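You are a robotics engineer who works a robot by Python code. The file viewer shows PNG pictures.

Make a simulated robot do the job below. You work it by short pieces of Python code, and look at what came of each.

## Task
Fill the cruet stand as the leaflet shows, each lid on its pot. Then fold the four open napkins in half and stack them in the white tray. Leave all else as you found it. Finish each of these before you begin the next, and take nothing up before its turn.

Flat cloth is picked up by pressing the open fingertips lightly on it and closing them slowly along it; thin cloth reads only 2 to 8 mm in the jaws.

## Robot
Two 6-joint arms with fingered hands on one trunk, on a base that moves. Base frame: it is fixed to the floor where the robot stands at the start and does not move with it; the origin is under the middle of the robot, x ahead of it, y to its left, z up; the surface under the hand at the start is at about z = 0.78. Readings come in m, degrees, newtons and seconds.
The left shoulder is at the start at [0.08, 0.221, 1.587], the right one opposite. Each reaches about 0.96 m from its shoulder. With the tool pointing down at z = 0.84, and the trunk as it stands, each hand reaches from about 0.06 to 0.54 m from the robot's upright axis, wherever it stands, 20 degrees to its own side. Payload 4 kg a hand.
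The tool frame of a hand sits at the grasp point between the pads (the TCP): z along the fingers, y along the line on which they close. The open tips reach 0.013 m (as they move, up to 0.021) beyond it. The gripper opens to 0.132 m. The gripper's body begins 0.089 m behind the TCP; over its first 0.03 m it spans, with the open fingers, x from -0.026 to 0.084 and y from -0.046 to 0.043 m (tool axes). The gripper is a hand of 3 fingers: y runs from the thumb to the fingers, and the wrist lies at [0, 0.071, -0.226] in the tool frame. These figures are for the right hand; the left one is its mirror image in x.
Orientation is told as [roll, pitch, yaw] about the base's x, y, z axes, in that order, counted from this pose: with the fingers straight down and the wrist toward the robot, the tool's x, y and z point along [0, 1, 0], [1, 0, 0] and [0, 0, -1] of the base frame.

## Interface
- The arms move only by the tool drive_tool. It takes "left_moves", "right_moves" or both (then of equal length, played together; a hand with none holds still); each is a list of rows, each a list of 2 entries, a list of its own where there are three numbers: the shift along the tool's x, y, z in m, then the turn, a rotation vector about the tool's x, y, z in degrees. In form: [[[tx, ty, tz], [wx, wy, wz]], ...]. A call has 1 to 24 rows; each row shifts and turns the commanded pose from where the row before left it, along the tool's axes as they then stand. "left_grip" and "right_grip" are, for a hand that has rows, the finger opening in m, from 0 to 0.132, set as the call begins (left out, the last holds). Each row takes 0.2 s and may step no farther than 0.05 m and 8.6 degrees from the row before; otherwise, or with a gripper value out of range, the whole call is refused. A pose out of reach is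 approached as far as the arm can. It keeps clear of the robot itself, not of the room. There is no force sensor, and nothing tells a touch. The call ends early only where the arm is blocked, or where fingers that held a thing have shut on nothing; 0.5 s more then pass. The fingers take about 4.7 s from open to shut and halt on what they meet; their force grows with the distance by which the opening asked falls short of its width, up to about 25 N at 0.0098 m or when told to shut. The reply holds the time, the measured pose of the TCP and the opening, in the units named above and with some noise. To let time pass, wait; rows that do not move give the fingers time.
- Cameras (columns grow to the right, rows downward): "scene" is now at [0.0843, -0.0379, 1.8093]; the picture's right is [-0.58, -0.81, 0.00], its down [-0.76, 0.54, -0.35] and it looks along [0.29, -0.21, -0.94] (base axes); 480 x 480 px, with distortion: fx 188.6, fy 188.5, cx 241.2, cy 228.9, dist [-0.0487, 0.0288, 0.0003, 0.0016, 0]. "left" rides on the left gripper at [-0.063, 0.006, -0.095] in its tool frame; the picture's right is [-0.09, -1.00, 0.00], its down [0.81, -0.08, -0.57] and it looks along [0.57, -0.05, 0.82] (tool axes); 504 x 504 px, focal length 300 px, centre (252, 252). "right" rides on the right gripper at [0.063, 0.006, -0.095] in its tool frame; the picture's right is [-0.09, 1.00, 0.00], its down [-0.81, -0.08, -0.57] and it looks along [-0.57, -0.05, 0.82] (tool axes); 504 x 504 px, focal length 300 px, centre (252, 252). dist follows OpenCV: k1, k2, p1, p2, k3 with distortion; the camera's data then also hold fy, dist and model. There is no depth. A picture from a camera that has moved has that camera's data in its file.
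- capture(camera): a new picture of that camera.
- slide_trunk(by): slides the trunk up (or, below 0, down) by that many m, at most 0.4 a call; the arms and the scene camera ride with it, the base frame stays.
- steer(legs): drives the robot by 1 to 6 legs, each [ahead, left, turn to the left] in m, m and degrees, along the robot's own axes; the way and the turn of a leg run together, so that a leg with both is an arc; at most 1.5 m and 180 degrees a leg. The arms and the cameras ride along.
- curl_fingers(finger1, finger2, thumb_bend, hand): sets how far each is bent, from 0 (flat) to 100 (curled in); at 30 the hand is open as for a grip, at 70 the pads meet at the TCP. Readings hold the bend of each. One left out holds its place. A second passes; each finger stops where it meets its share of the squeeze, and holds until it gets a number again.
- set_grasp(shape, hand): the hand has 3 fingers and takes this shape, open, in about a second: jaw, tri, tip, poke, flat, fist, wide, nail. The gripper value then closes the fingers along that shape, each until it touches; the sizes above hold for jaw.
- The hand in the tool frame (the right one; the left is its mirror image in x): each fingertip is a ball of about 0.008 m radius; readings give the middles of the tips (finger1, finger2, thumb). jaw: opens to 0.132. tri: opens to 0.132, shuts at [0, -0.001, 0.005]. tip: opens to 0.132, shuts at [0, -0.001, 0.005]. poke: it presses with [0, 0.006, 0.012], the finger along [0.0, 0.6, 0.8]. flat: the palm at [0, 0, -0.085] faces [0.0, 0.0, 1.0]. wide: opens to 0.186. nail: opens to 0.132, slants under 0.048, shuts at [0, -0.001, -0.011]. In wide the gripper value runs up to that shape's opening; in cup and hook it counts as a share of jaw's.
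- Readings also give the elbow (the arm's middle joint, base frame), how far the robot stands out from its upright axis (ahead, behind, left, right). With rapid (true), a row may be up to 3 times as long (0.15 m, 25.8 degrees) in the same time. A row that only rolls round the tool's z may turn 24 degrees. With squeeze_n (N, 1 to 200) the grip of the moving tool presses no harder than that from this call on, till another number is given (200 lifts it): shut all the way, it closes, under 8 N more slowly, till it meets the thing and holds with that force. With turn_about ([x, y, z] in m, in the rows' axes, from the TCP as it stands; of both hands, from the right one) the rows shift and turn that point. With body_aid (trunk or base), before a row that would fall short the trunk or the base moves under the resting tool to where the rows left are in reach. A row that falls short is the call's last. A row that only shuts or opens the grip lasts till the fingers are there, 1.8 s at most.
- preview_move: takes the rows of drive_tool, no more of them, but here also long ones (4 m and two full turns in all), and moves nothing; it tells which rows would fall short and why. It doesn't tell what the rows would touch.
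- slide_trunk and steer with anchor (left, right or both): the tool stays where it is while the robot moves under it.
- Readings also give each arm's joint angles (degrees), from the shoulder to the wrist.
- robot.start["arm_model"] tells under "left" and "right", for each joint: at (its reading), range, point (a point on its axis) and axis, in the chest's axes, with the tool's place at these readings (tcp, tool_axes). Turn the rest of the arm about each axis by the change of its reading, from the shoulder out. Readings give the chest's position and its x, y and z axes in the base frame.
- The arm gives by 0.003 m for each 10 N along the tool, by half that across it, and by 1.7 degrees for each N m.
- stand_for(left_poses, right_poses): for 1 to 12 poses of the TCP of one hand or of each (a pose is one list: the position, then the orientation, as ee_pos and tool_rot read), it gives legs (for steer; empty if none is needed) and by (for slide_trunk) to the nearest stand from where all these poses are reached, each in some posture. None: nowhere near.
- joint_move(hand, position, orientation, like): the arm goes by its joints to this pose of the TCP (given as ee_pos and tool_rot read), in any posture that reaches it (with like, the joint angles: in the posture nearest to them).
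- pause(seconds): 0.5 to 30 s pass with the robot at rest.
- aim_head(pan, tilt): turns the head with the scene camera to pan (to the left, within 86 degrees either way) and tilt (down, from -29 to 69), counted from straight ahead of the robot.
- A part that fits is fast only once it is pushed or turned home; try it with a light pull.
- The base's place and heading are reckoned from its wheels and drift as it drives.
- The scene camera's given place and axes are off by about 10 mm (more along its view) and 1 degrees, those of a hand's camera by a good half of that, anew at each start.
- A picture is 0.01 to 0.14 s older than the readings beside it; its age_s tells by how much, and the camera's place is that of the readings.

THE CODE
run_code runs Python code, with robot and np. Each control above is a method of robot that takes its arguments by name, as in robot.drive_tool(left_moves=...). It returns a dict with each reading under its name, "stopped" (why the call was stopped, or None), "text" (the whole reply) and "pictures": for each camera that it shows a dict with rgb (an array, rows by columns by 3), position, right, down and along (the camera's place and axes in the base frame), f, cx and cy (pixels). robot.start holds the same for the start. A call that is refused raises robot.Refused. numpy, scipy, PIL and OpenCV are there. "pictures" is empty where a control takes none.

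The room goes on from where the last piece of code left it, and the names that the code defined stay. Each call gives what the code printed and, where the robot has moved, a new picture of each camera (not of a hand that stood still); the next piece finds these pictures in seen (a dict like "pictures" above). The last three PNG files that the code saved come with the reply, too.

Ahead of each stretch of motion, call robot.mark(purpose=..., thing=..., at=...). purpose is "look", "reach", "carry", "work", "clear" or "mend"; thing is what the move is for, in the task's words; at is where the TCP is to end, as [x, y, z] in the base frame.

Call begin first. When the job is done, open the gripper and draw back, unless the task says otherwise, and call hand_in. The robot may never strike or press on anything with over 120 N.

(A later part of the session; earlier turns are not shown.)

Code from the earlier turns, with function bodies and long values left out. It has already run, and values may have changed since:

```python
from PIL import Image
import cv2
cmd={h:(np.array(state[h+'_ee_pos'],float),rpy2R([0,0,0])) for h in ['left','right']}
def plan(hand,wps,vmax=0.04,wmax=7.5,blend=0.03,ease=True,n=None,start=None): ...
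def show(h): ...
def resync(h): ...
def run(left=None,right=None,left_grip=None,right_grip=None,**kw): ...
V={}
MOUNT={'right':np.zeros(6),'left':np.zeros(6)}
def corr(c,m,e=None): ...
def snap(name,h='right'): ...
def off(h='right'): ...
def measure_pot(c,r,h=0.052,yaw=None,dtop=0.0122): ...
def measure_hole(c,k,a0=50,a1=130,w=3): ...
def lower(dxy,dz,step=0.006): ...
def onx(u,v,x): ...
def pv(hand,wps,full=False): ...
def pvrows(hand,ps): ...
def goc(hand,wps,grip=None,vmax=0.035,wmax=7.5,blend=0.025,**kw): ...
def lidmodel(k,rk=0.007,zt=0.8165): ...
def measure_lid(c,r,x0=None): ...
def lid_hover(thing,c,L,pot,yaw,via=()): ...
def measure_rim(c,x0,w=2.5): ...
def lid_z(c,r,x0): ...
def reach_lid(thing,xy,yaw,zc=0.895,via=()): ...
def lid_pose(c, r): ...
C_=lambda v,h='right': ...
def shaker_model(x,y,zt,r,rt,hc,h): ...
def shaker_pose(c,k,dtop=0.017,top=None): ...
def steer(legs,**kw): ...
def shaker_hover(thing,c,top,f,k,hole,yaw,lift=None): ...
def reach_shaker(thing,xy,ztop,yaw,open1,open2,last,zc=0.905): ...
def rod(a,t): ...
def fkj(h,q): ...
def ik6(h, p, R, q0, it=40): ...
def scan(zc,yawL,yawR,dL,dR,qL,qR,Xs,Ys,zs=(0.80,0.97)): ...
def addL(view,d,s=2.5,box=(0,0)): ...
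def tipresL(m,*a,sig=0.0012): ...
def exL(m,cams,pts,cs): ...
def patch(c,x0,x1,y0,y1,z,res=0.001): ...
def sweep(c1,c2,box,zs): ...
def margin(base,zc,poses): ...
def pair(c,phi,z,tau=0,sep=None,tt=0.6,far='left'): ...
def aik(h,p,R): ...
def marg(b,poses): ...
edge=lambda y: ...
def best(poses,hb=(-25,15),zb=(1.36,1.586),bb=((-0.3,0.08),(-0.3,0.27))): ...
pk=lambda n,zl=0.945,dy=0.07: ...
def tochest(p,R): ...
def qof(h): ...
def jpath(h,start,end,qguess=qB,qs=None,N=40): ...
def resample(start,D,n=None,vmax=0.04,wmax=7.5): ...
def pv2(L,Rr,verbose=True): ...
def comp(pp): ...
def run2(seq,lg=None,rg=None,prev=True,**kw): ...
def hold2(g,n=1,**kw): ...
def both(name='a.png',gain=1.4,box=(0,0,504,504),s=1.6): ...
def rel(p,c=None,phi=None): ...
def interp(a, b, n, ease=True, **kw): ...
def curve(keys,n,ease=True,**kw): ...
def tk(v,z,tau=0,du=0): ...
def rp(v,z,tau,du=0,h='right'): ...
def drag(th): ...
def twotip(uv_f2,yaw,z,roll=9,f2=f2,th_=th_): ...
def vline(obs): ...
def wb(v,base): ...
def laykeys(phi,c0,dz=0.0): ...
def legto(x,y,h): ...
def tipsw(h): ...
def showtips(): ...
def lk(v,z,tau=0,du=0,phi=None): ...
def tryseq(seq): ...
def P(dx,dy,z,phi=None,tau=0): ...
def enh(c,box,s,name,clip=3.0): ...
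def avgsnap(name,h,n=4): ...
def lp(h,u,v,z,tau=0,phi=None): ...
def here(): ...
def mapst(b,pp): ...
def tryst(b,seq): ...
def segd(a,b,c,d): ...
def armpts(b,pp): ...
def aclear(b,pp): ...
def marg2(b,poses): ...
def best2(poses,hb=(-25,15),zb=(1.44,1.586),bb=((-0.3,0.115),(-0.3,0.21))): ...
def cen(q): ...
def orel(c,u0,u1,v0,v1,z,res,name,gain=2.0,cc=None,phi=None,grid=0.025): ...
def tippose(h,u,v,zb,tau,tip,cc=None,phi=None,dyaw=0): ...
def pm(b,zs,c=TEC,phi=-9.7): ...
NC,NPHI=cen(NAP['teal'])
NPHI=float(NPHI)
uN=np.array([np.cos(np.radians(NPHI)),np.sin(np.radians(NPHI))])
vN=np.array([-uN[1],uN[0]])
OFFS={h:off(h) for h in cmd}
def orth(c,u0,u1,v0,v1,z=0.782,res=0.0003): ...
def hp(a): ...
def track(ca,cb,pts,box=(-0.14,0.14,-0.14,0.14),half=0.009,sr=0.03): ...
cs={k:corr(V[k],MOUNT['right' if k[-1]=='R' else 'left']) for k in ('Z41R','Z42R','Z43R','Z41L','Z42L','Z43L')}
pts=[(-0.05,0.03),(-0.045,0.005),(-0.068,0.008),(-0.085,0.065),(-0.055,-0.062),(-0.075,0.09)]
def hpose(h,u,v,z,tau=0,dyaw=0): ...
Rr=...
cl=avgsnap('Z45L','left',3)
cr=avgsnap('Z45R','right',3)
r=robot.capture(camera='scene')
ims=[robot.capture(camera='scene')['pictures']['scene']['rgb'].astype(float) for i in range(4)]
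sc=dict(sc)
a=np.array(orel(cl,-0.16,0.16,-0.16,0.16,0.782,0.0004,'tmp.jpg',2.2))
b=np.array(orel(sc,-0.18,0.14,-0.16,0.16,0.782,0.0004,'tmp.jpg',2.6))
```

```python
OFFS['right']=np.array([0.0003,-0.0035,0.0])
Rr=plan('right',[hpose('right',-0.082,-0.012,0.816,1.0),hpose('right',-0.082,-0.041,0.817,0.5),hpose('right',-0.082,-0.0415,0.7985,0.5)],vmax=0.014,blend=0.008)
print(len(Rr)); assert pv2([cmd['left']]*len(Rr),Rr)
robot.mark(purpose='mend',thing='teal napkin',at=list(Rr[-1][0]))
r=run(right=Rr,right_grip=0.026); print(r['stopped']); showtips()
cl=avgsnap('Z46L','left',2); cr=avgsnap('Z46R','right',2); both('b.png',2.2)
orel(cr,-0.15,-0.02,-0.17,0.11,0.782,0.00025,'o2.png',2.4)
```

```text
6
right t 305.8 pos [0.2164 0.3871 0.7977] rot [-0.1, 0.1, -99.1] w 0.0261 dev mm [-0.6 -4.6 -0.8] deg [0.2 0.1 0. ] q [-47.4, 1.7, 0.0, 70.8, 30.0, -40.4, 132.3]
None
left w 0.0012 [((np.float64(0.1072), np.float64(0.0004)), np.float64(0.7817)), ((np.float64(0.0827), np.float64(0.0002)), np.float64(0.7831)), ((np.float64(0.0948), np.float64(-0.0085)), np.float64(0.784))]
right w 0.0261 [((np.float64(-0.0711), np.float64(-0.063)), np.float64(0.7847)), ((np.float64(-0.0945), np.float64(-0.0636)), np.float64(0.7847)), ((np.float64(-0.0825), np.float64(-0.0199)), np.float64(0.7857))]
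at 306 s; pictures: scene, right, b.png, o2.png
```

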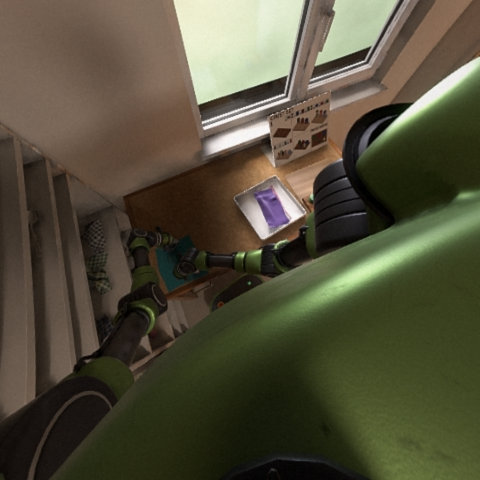

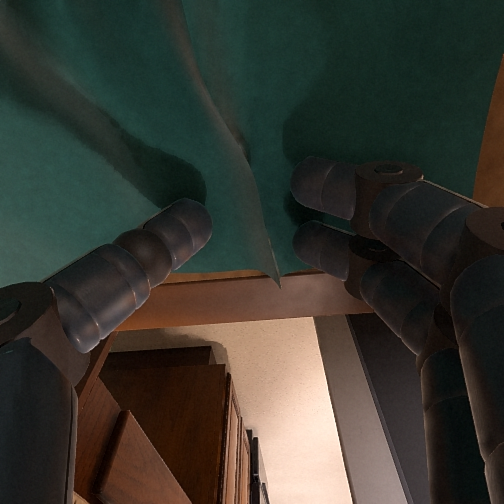

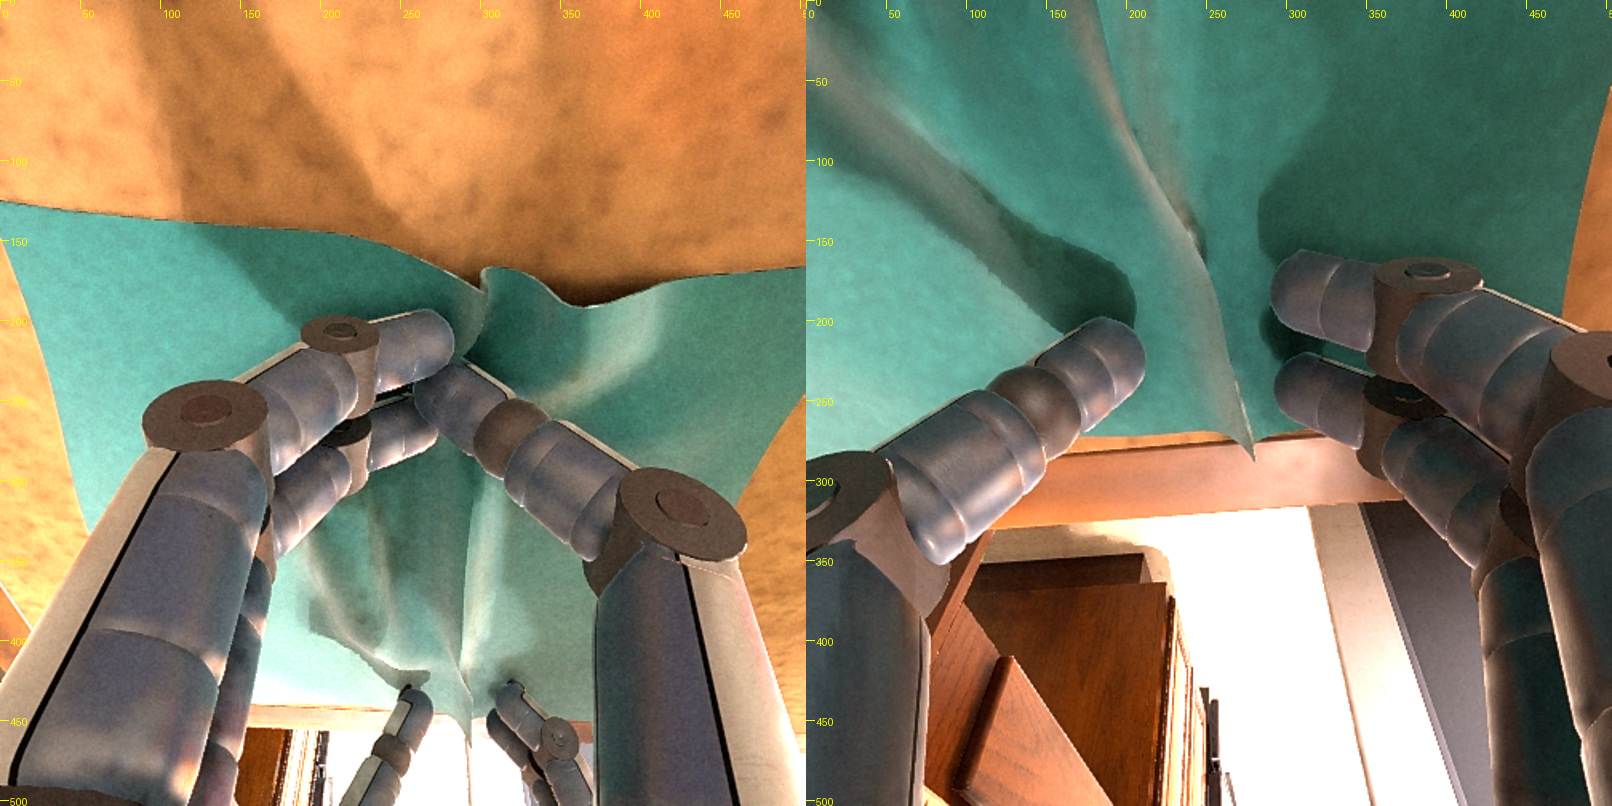

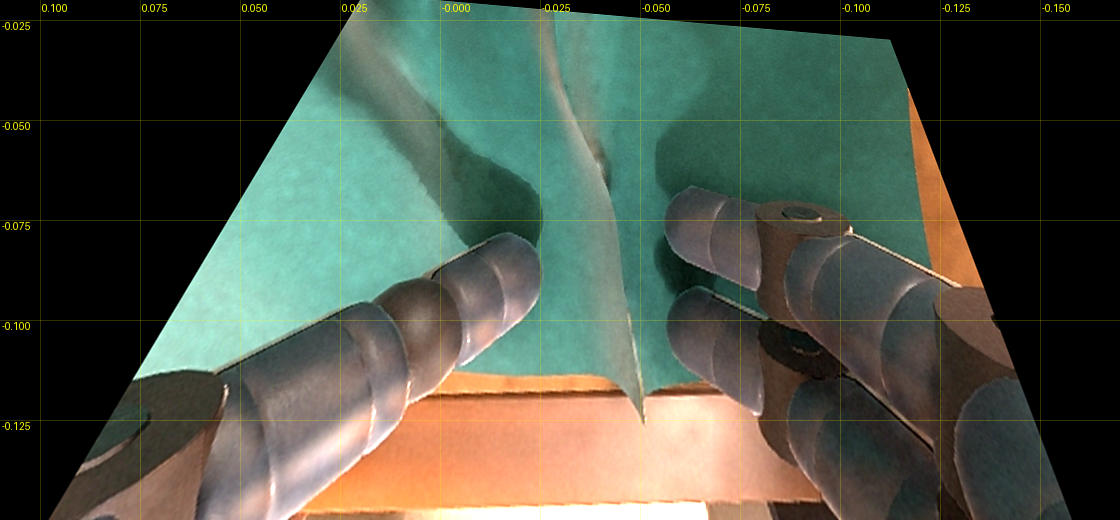

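```python
Rr=plan('right',[hpose('right',-0.082,-0.0205,0.7985,0.5)],n=5)
r=run(right=Rr); print(r['stopped']); showtips()
cl=avgsnap('Z47L','left',2); cr=avgsnap('Z47R','right',2); both('b.png',2.2)
orel(cr,-0.15,-0.02,-0.15,0.13,0.782,0.00025,'o2.png',2.4)
ims=[robot.capture(camera='scene')['pictures']['scene'] for i in range(4)]
sc=dict(ims[-1]); sc['rgb']=np.mean([i['rgb'] for i in ims],0).astype(np.uint8)
a=np.array(orel(cl,-0.16,0.16,-0.16,0.16,0.782,0.0004,'tmp.jpg',2.2)); b=np.array(orel(sc,-0.18,0.14,-0.16,0.16,0.782,0.0004,'tmp.jpg',2.6))
Image.fromarray(np.hstack([a,b[:a.shape[0]]])).save('o.png')
```

```text
right t 307.2 pos [0.2204 0.408  0.7973] rot [-0.1, 0.1, -99.1] w 0.0261 dev mm [ 0.1 -4.4 -1.2] deg [0.2 0.1 0. ] q [-48.9, 4.9, 0.0, 67.0, 29.3, -39.1, 133.7]
None
left w 0.0012 [((np.float64(0.1071), np.float64(0.0003)), np.float64(0.7816)), ((np.float64(0.0826), np.float64(0.0002)), np.float64(0.783)), ((np.float64(0.0947), np.float64(-0.0086)), np.float64(0.7839))]
right w 0.0261 [((np.float64(-0.0705), np.float64(-0.0417)), np.float64(0.7843)), ((np.float64(-0.0939), np.float64(-0.0423)), np.float64(0.7843)), ((np.float64(-0.0819), np.float64(0.0014)), np.float64(0.7853))]
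at 307 s; pictures: scene, right, b.png, o2.png, o.png
```

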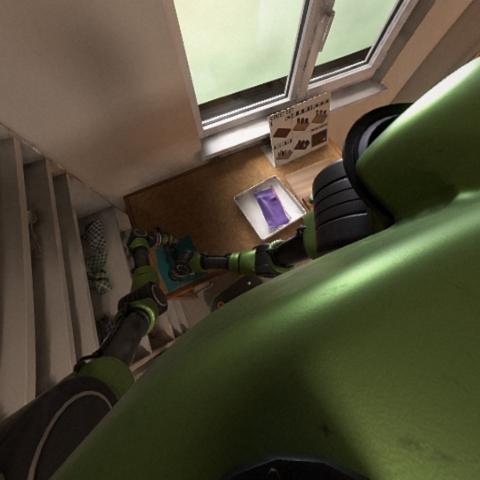

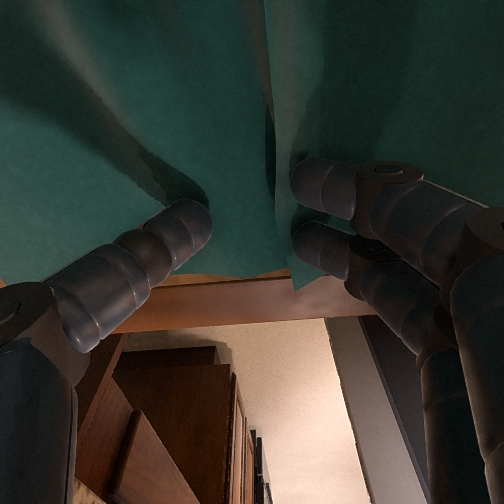

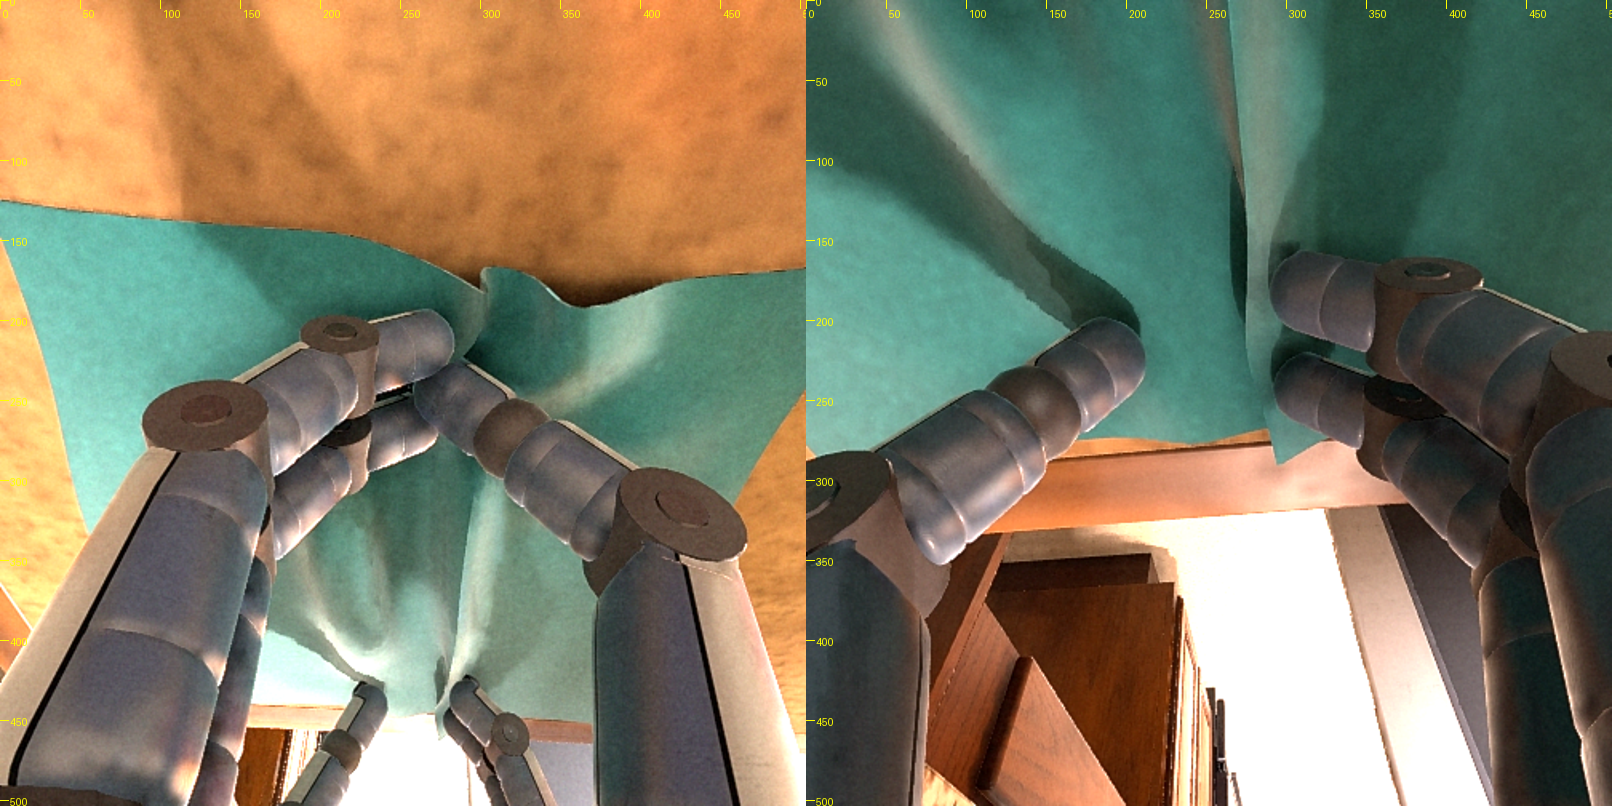

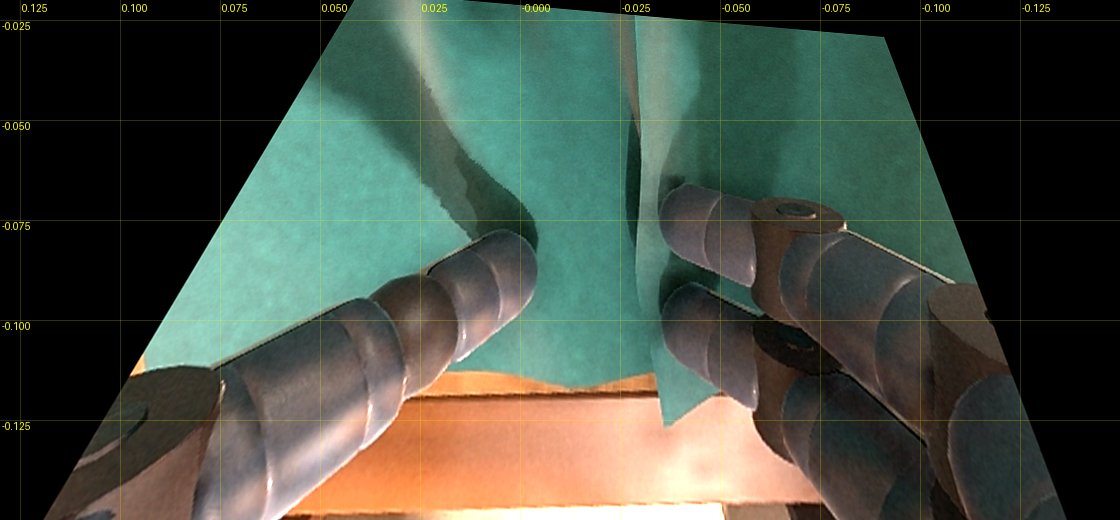

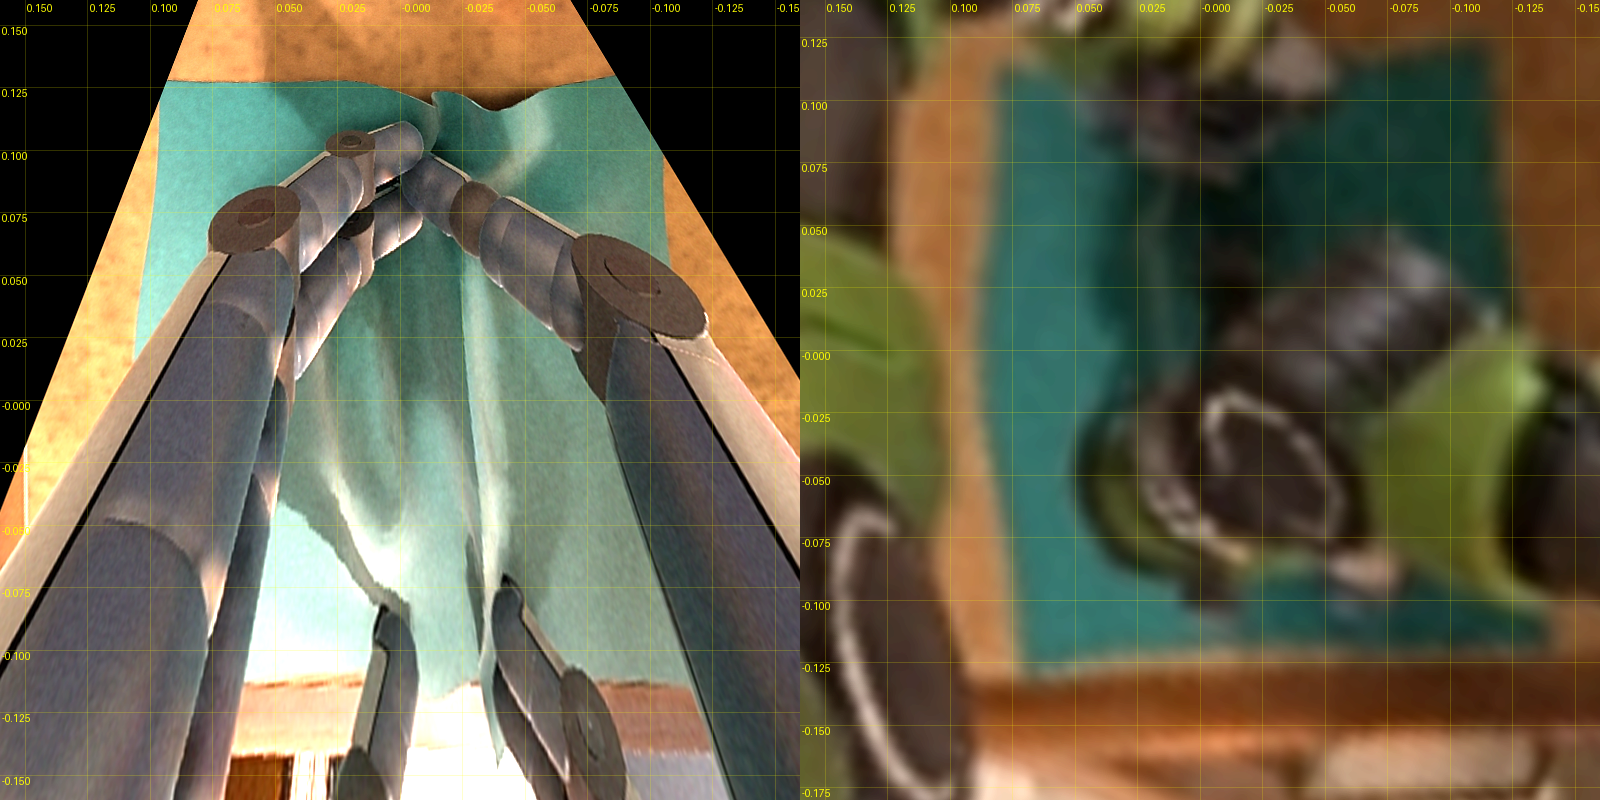

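```python
OFFS['right']=np.array([0.0003,-0.004,-0.0006])
Rr=[hpose('right',-0.082,-0.018,0.7965,0.8),hpose('right',-0.082,-0.017,0.7932,1.0)]
robot.mark(purpose='work',thing='teal napkin',at=list(Rr[-1][0]))
r=run(right=Rr); print(r['stopped'],(off('right')-OFFS['right']).round(4))
r=run(right=[cmd['right']]*6,right_grip=0.0); print(r['stopped']); showtips()
cl=avgsnap('Z48L','left',2); cr=avgsnap('Z48R','right',2); both('b.png',2.2)
orel(cr,-0.15,-0.02,-0.15,0.13,0.782,0.00025,'o2.png',2.4)
```

```text
right t 308.2 pos [0.2207 0.4119 0.795 ] rot [-0.1, 0.3, -99.1] w 0.0265 dev mm [-0.2 -4.5  1.2] deg [-0.1  0.1  0. ] q [-49.2, 5.6, 0.0, 65.6, 29.9, -38.3, 133.3]
None [-0.0005 -0.0005  0.0018]
right t 311.2 pos [0.2214 0.4118 0.7945] rot [0.2, 0.6, -99.1] w 0.002 dev mm [ 0.5 -4.6  0.7] deg [ 0.2 -0.2  0. ] q [-49.1, 5.5, 0.0, 65.6, 30.0, -38.0, 132.9]
None
left w 0.0012 [((np.float64(0.1069), np.float64(0.0001)), np.float64(0.7818)), ((np.float64(0.0824), np.float64(-0.0)), np.float64(0.7832)), ((np.float64(0.0944), np.float64(-0.0083)), np.float64(0.7847))]
right w 0.002 [((np.float64(-0.0696), np.float64(-0.0224)), np.float64(0.7825)), ((np.float64(-0.0937), np.float64(-0.0225)), np.float64(0.7824)), ((np.float64(-0.082), np.float64(-0.0106)), np.float64(0.7849))]
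at 311 s; pictures: scene, right, b.png, o2.png
```

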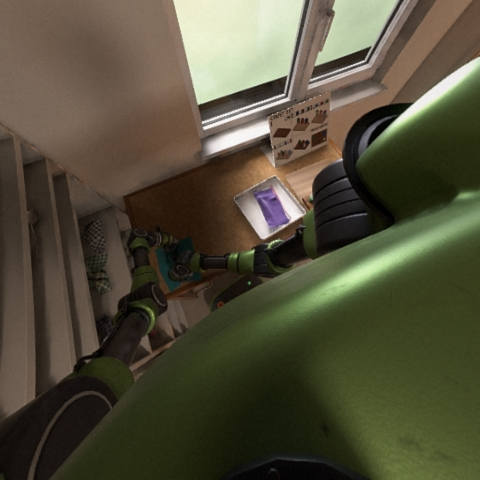

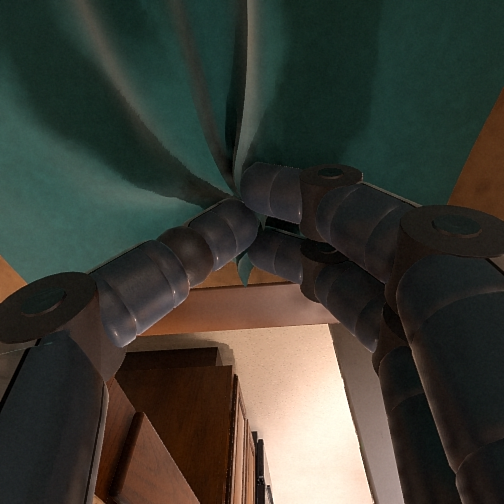

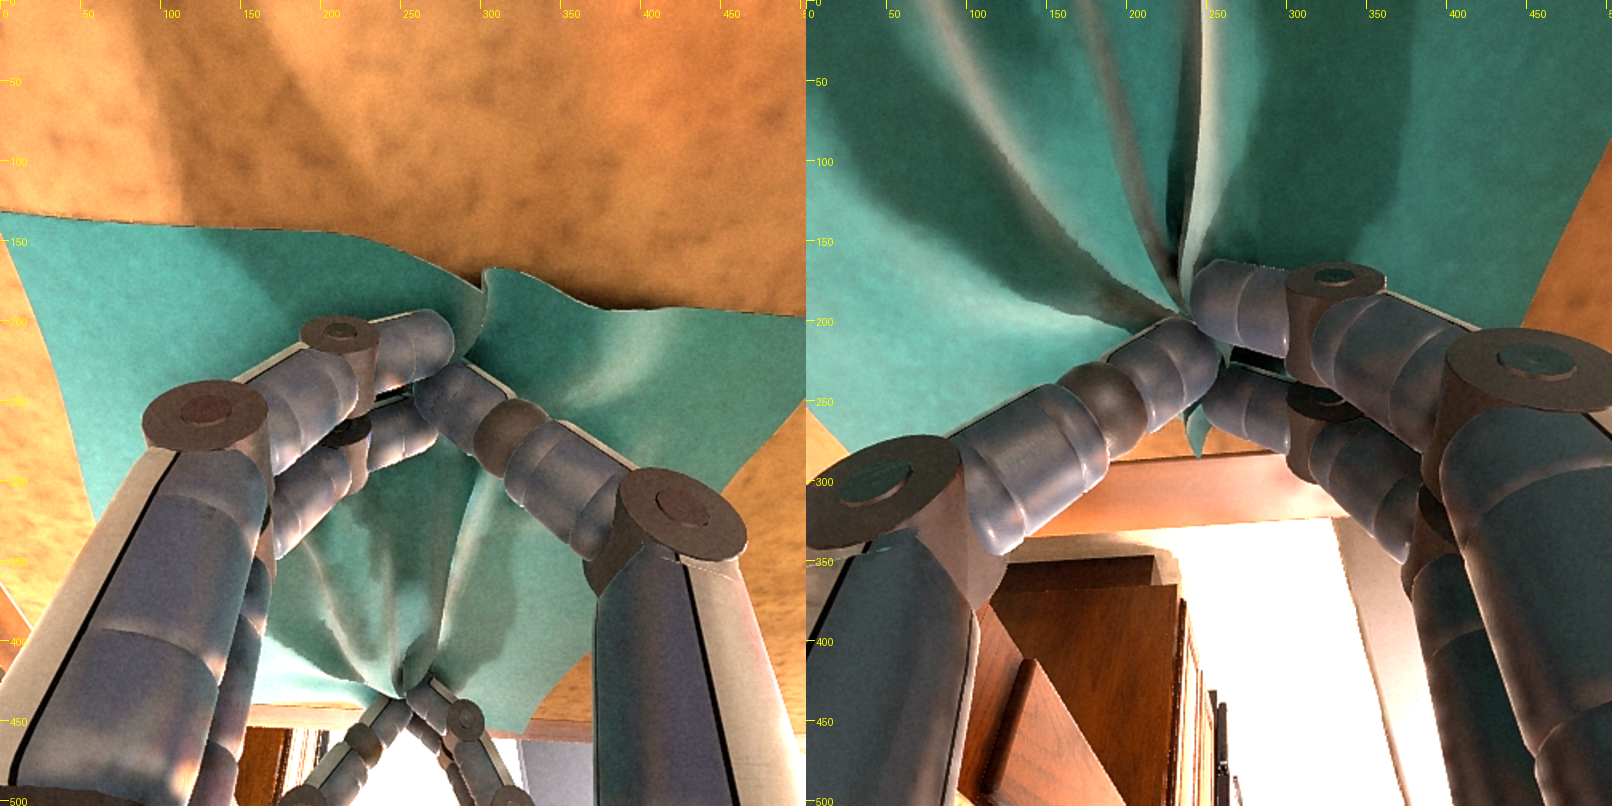

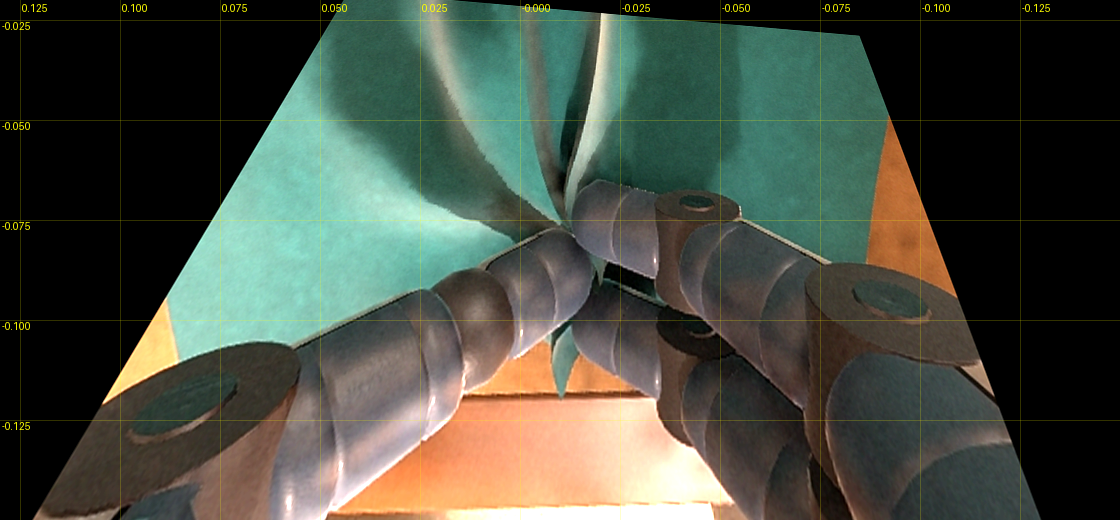

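```python
ss=np.linspace(0,1,8)[1:]
Rr=[hpose('right',-0.082,-0.017-0.020*s,0.7932,1.0+0.8*s) for s in ss]
robot.mark(purpose='mend',thing='teal napkin',at=list(Rr[-1][0]))
r=run(right=Rr,right_grip=0.04); print(r['stopped']); showtips()
cl=avgsnap('Z49L','left',2); cr=avgsnap('Z49R','right',2); both('b.png',2.2)
orel(cr,-0.15,-0.02,-0.17,0.11,0.782,0.00025,'o2.png',2.4)
```

```text
right t 313.2 pos [0.2174 0.3918 0.7937] rot [0.2, 0.9, -99.1] w 0.0289 dev mm [-0.3 -4.8 -0.1] deg [-0.3 -0.1  0. ] q [-47.6, 2.3, 0.0, 69.2, 31.2, -38.7, 131.0]
None
left w 0.0012 [((np.float64(0.1069), np.float64(0.0002)), np.float64(0.7817)), ((np.float64(0.0824), np.float64(0.0001)), np.float64(0.7831)), ((np.float64(0.0944), np.float64(-0.0082)), np.float64(0.7846))]
right w 0.0289 [((np.float64(-0.0694), np.float64(-0.0558)), np.float64(0.7811)), ((np.float64(-0.0943), np.float64(-0.056)), np.float64(0.7808)), ((np.float64(-0.0825), np.float64(-0.0161)), np.float64(0.7826))]
at 313 s; pictures: scene, right, b.png, o2.png
```

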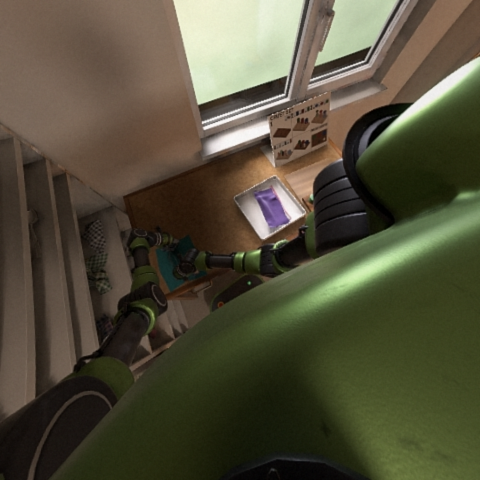

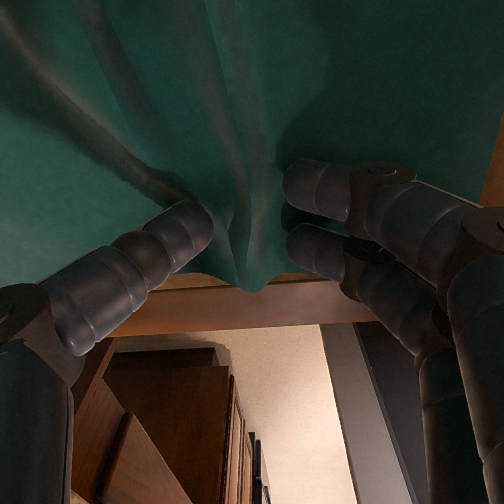

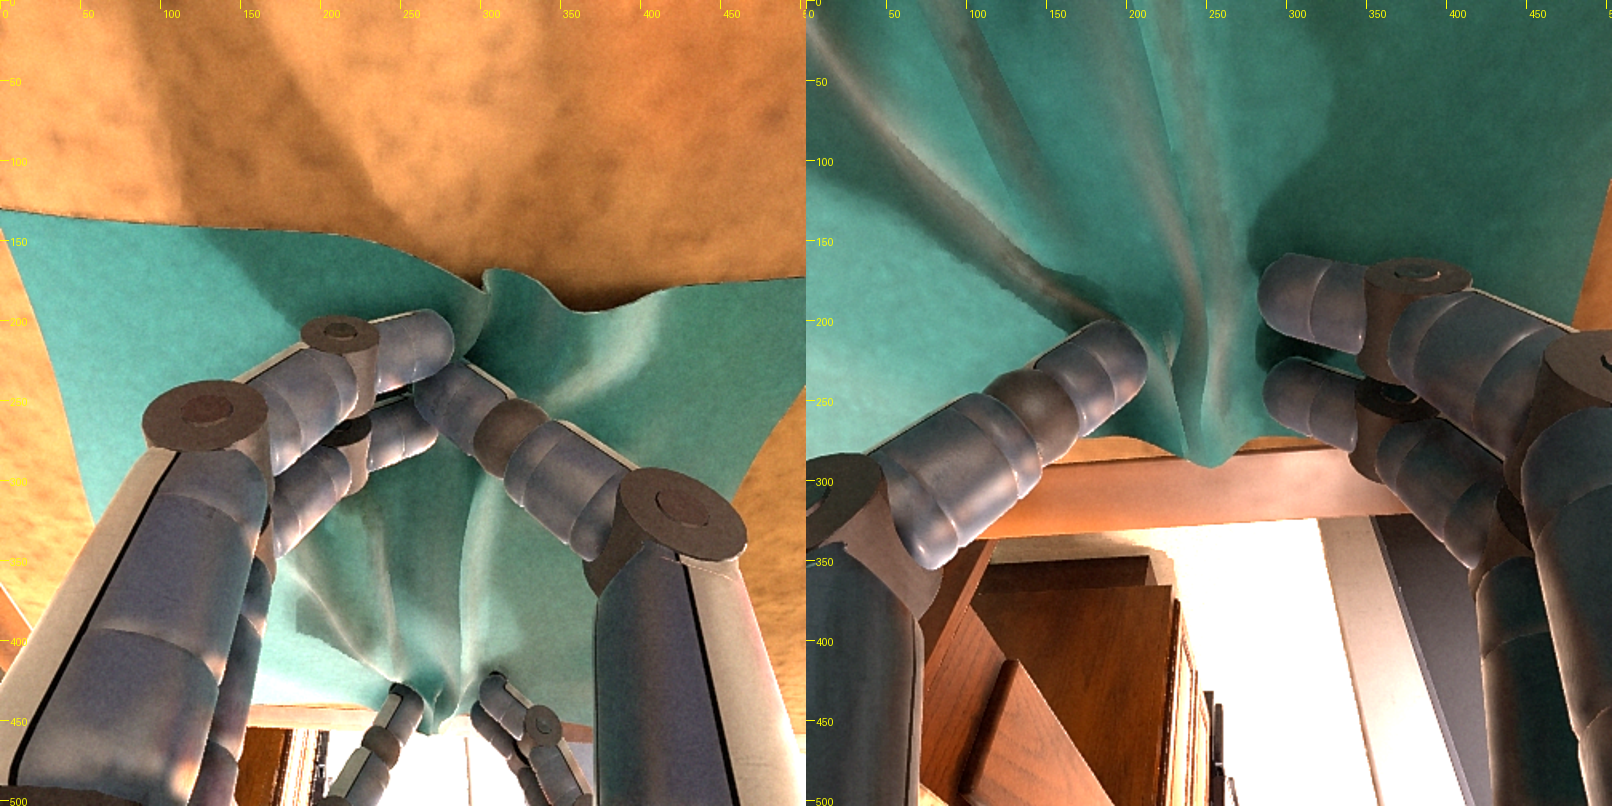

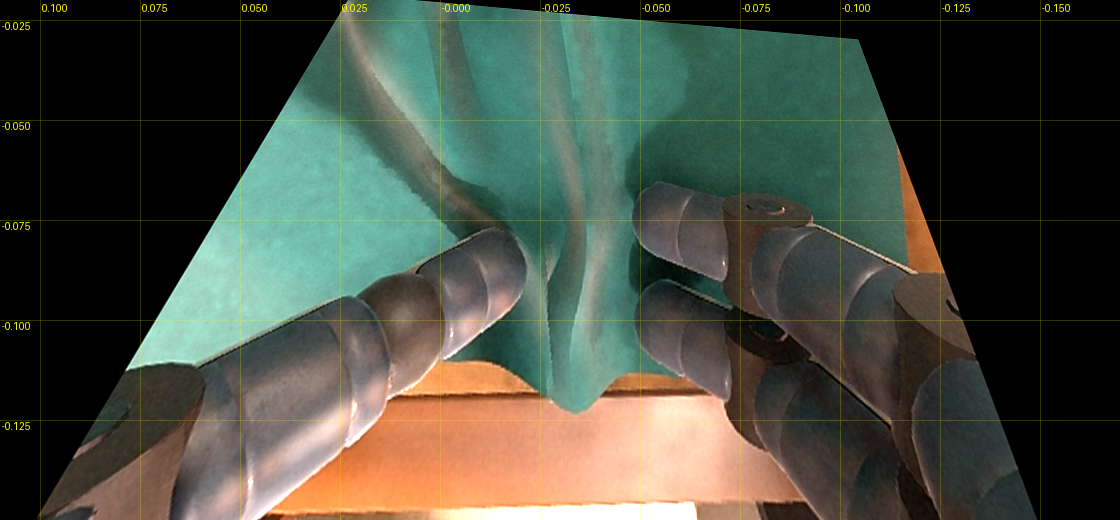

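```python
cr=snap('tmp','right'); showtips()
ss=np.linspace(0,1,7)[1:]
Rr=[hpose('right',-0.082,-0.037-0.012*s,0.7925,1.8) for s in ss]+[hpose('right',-0.082,-0.049,0.7925,1.8)]
r=run(right=Rr,right_grip=0.062); print(r['stopped']); showtips()
cl=avgsnap('Z50L','left',2); cr=avgsnap('Z50R','right',2); both('b.png',2.2); showtips()
orel(cr,-0.15,-0.02,-0.18,0.10,0.782,0.00025,'o2.png',2.4)
ims=[robot.capture(camera='scene')['pictures']['scene'] for i in range(4)]
sc=dict(ims[-1]); sc['rgb']=np.mean([i['rgb'] for i in ims],0).astype(np.uint8)
a=np.array(orel(cl,-0.16,0.16,-0.18,0.14,0.782,0.0004,'tmp.jpg',2.2)); b=np.array(orel(sc,-0.18,0.14,-0.19,0.13,0.782,0.0004,'tmp.jpg',2.6))
Image.fromarray(np.hstack([a,b[:a.shape[0]]])).save('o.png')
```

```text
left w 0.0012 [((np.float64(0.1069), np.float64(0.0002)), np.float64(0.7817)), ((np.float64(0.0824), np.float64(0.0001)), np.float64(0.7831)), ((np.float64(0.0944), np.float64(-0.0082)), np.float64(0.7846))]
right w 0.0289 [((np.float64(-0.0694), np.float64(-0.0558)), np.float64(0.7811)), ((np.float64(-0.0943), np.float64(-0.056)), np.float64(0.7808)), ((np.float64(-0.0825), np.float64(-0.0161)), np.float64(0.7826))]
right t 315.3 pos [0.2169 0.3815 0.7954] rot [-0.1, 0.8, -99.2] w 0.0632 dev mm [ 1.1 -3.3  2.3] deg [-0.4  0.2 -0.1] q [-46.5, 1.0, 0.0, 71.0, 31.7, -40.0, 130.3]
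None
left w 0.0012 [((np.float64(0.1067), np.float64(0.0002)), np.float64(0.7817)), ((np.float64(0.0822), np.float64(0.0)), np.float64(0.7831)), ((np.float64(0.0942), np.float64(-0.0082)), np.float64(0.7846))]
right w 0.0632 [((np.float64(-0.0692), np.float64(-0.0897)), np.float64(0.7818)), ((np.float64(-0.094), np.float64(-0.0882)), np.float64(0.7818)), ((np.float64(-0.081), np.float64(-0.0084)), np.float64(0.7836))]
left w 0.0012 [((np.float64(0.1067), np.float64(0.0002)), np.float64(0.7817)), ((np.float64(0.0822), np.float64(0.0)), np.float64(0.7831)), ((np.float64(0.0942), np.float64(-0.0082)), np.float64(0.7846))]
right w 0.0632 [((np.float64(-0.0692), np.float64(-0.0897)), np.float64(0.7818)), ((np.float64(-0.094), np.float64(-0.0882)), np.float64(0.7818)), ((np.float64(-0.081), np.float64(-0.0084)), np.float64(0.7836))]
at 315 s; pictures: scene, right, b.png, o2.png, o.png
```

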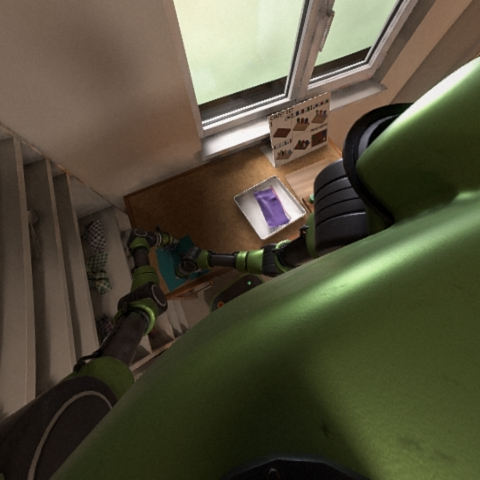

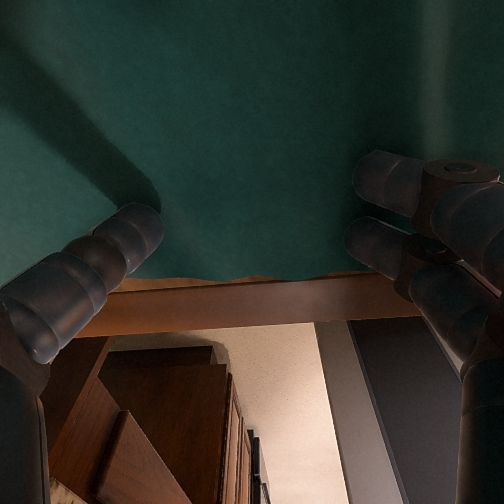

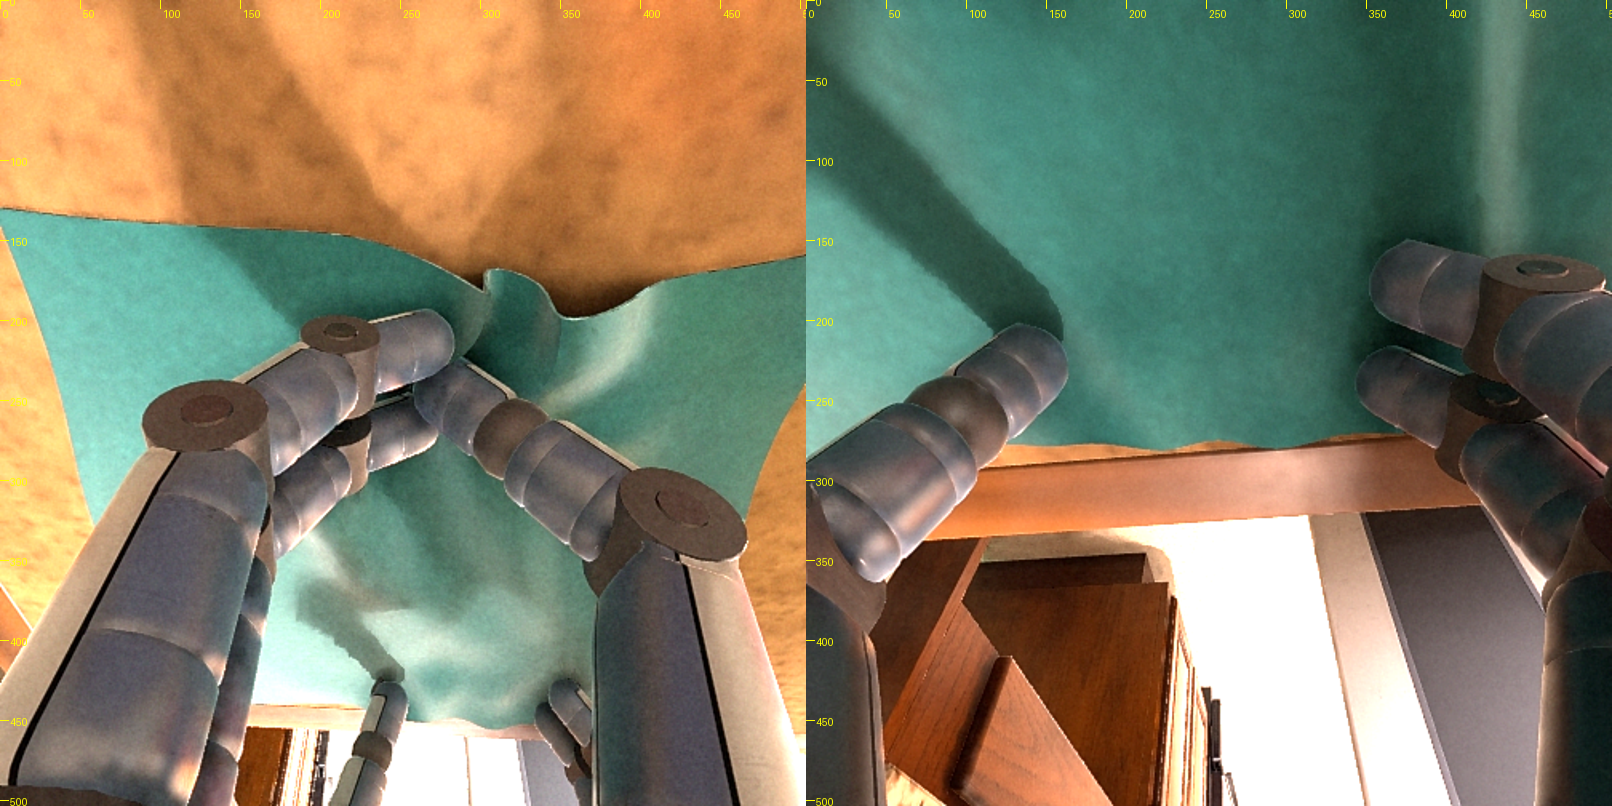

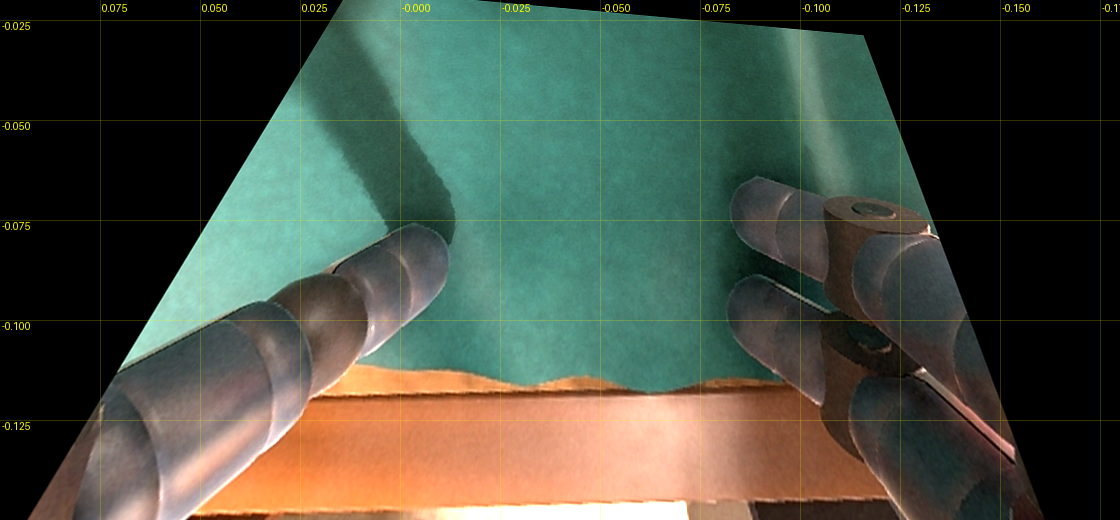

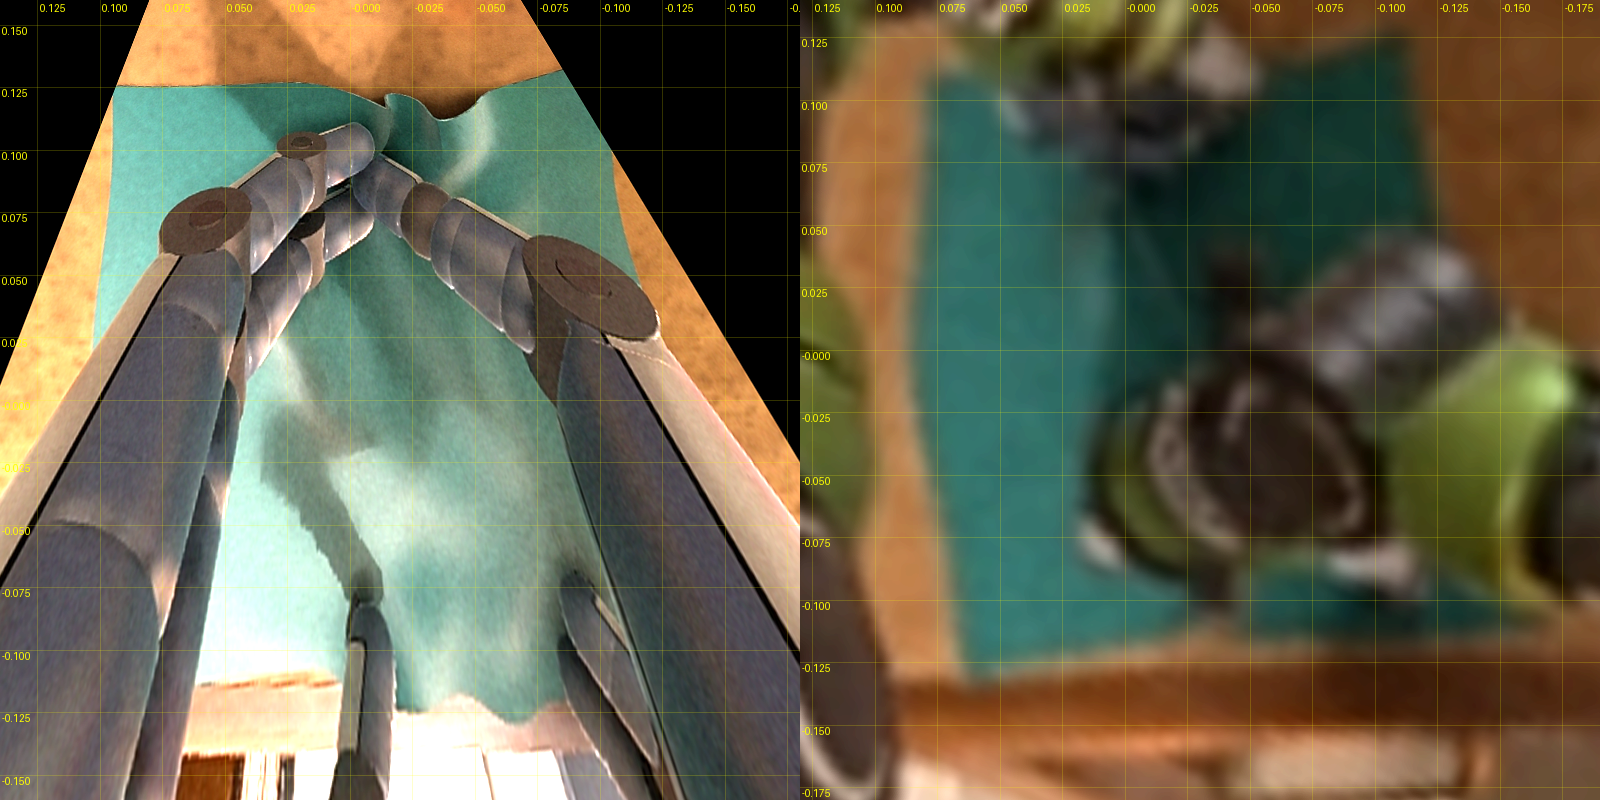

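```python
Rr=plan('right',[hpose('right',-0.082,-0.049,0.81,1.0),hpose('right',-0.070,-0.040,0.842,0.0)],vmax=0.02,blend=0.01)
assert pv2([cmd['left']]*len(Rr),Rr)
robot.mark(purpose='mend',thing='teal napkin',at=list(Rr[-1][0]))
r=run(right=Rr); print(r['stopped'])
cl=avgsnap('Z51L','left',2); cr=avgsnap('Z51R','right',3); both('b.png',2.2)
orel(cr,-0.15,0.0,-0.19,0.12,0.782,0.00025,'o2.png',2.4)
orel(cl,-0.16,0.16,-0.18,0.14,0.782,0.0004,'o.png',2.2)
```

```text
right t 316.7 pos [0.2285 0.3865 0.8414] rot [-0.1, -0.4, -99.1] w 0.062 dev mm [-0.6 -5.2 -1.2] deg [0.2 0.1 0. ] q [-46.1, 0.6, 0.0, 79.9, 26.5, -48.5, 136.4]
None
at 317 s; pictures: scene, right, b.png, o2.png, o.png
```

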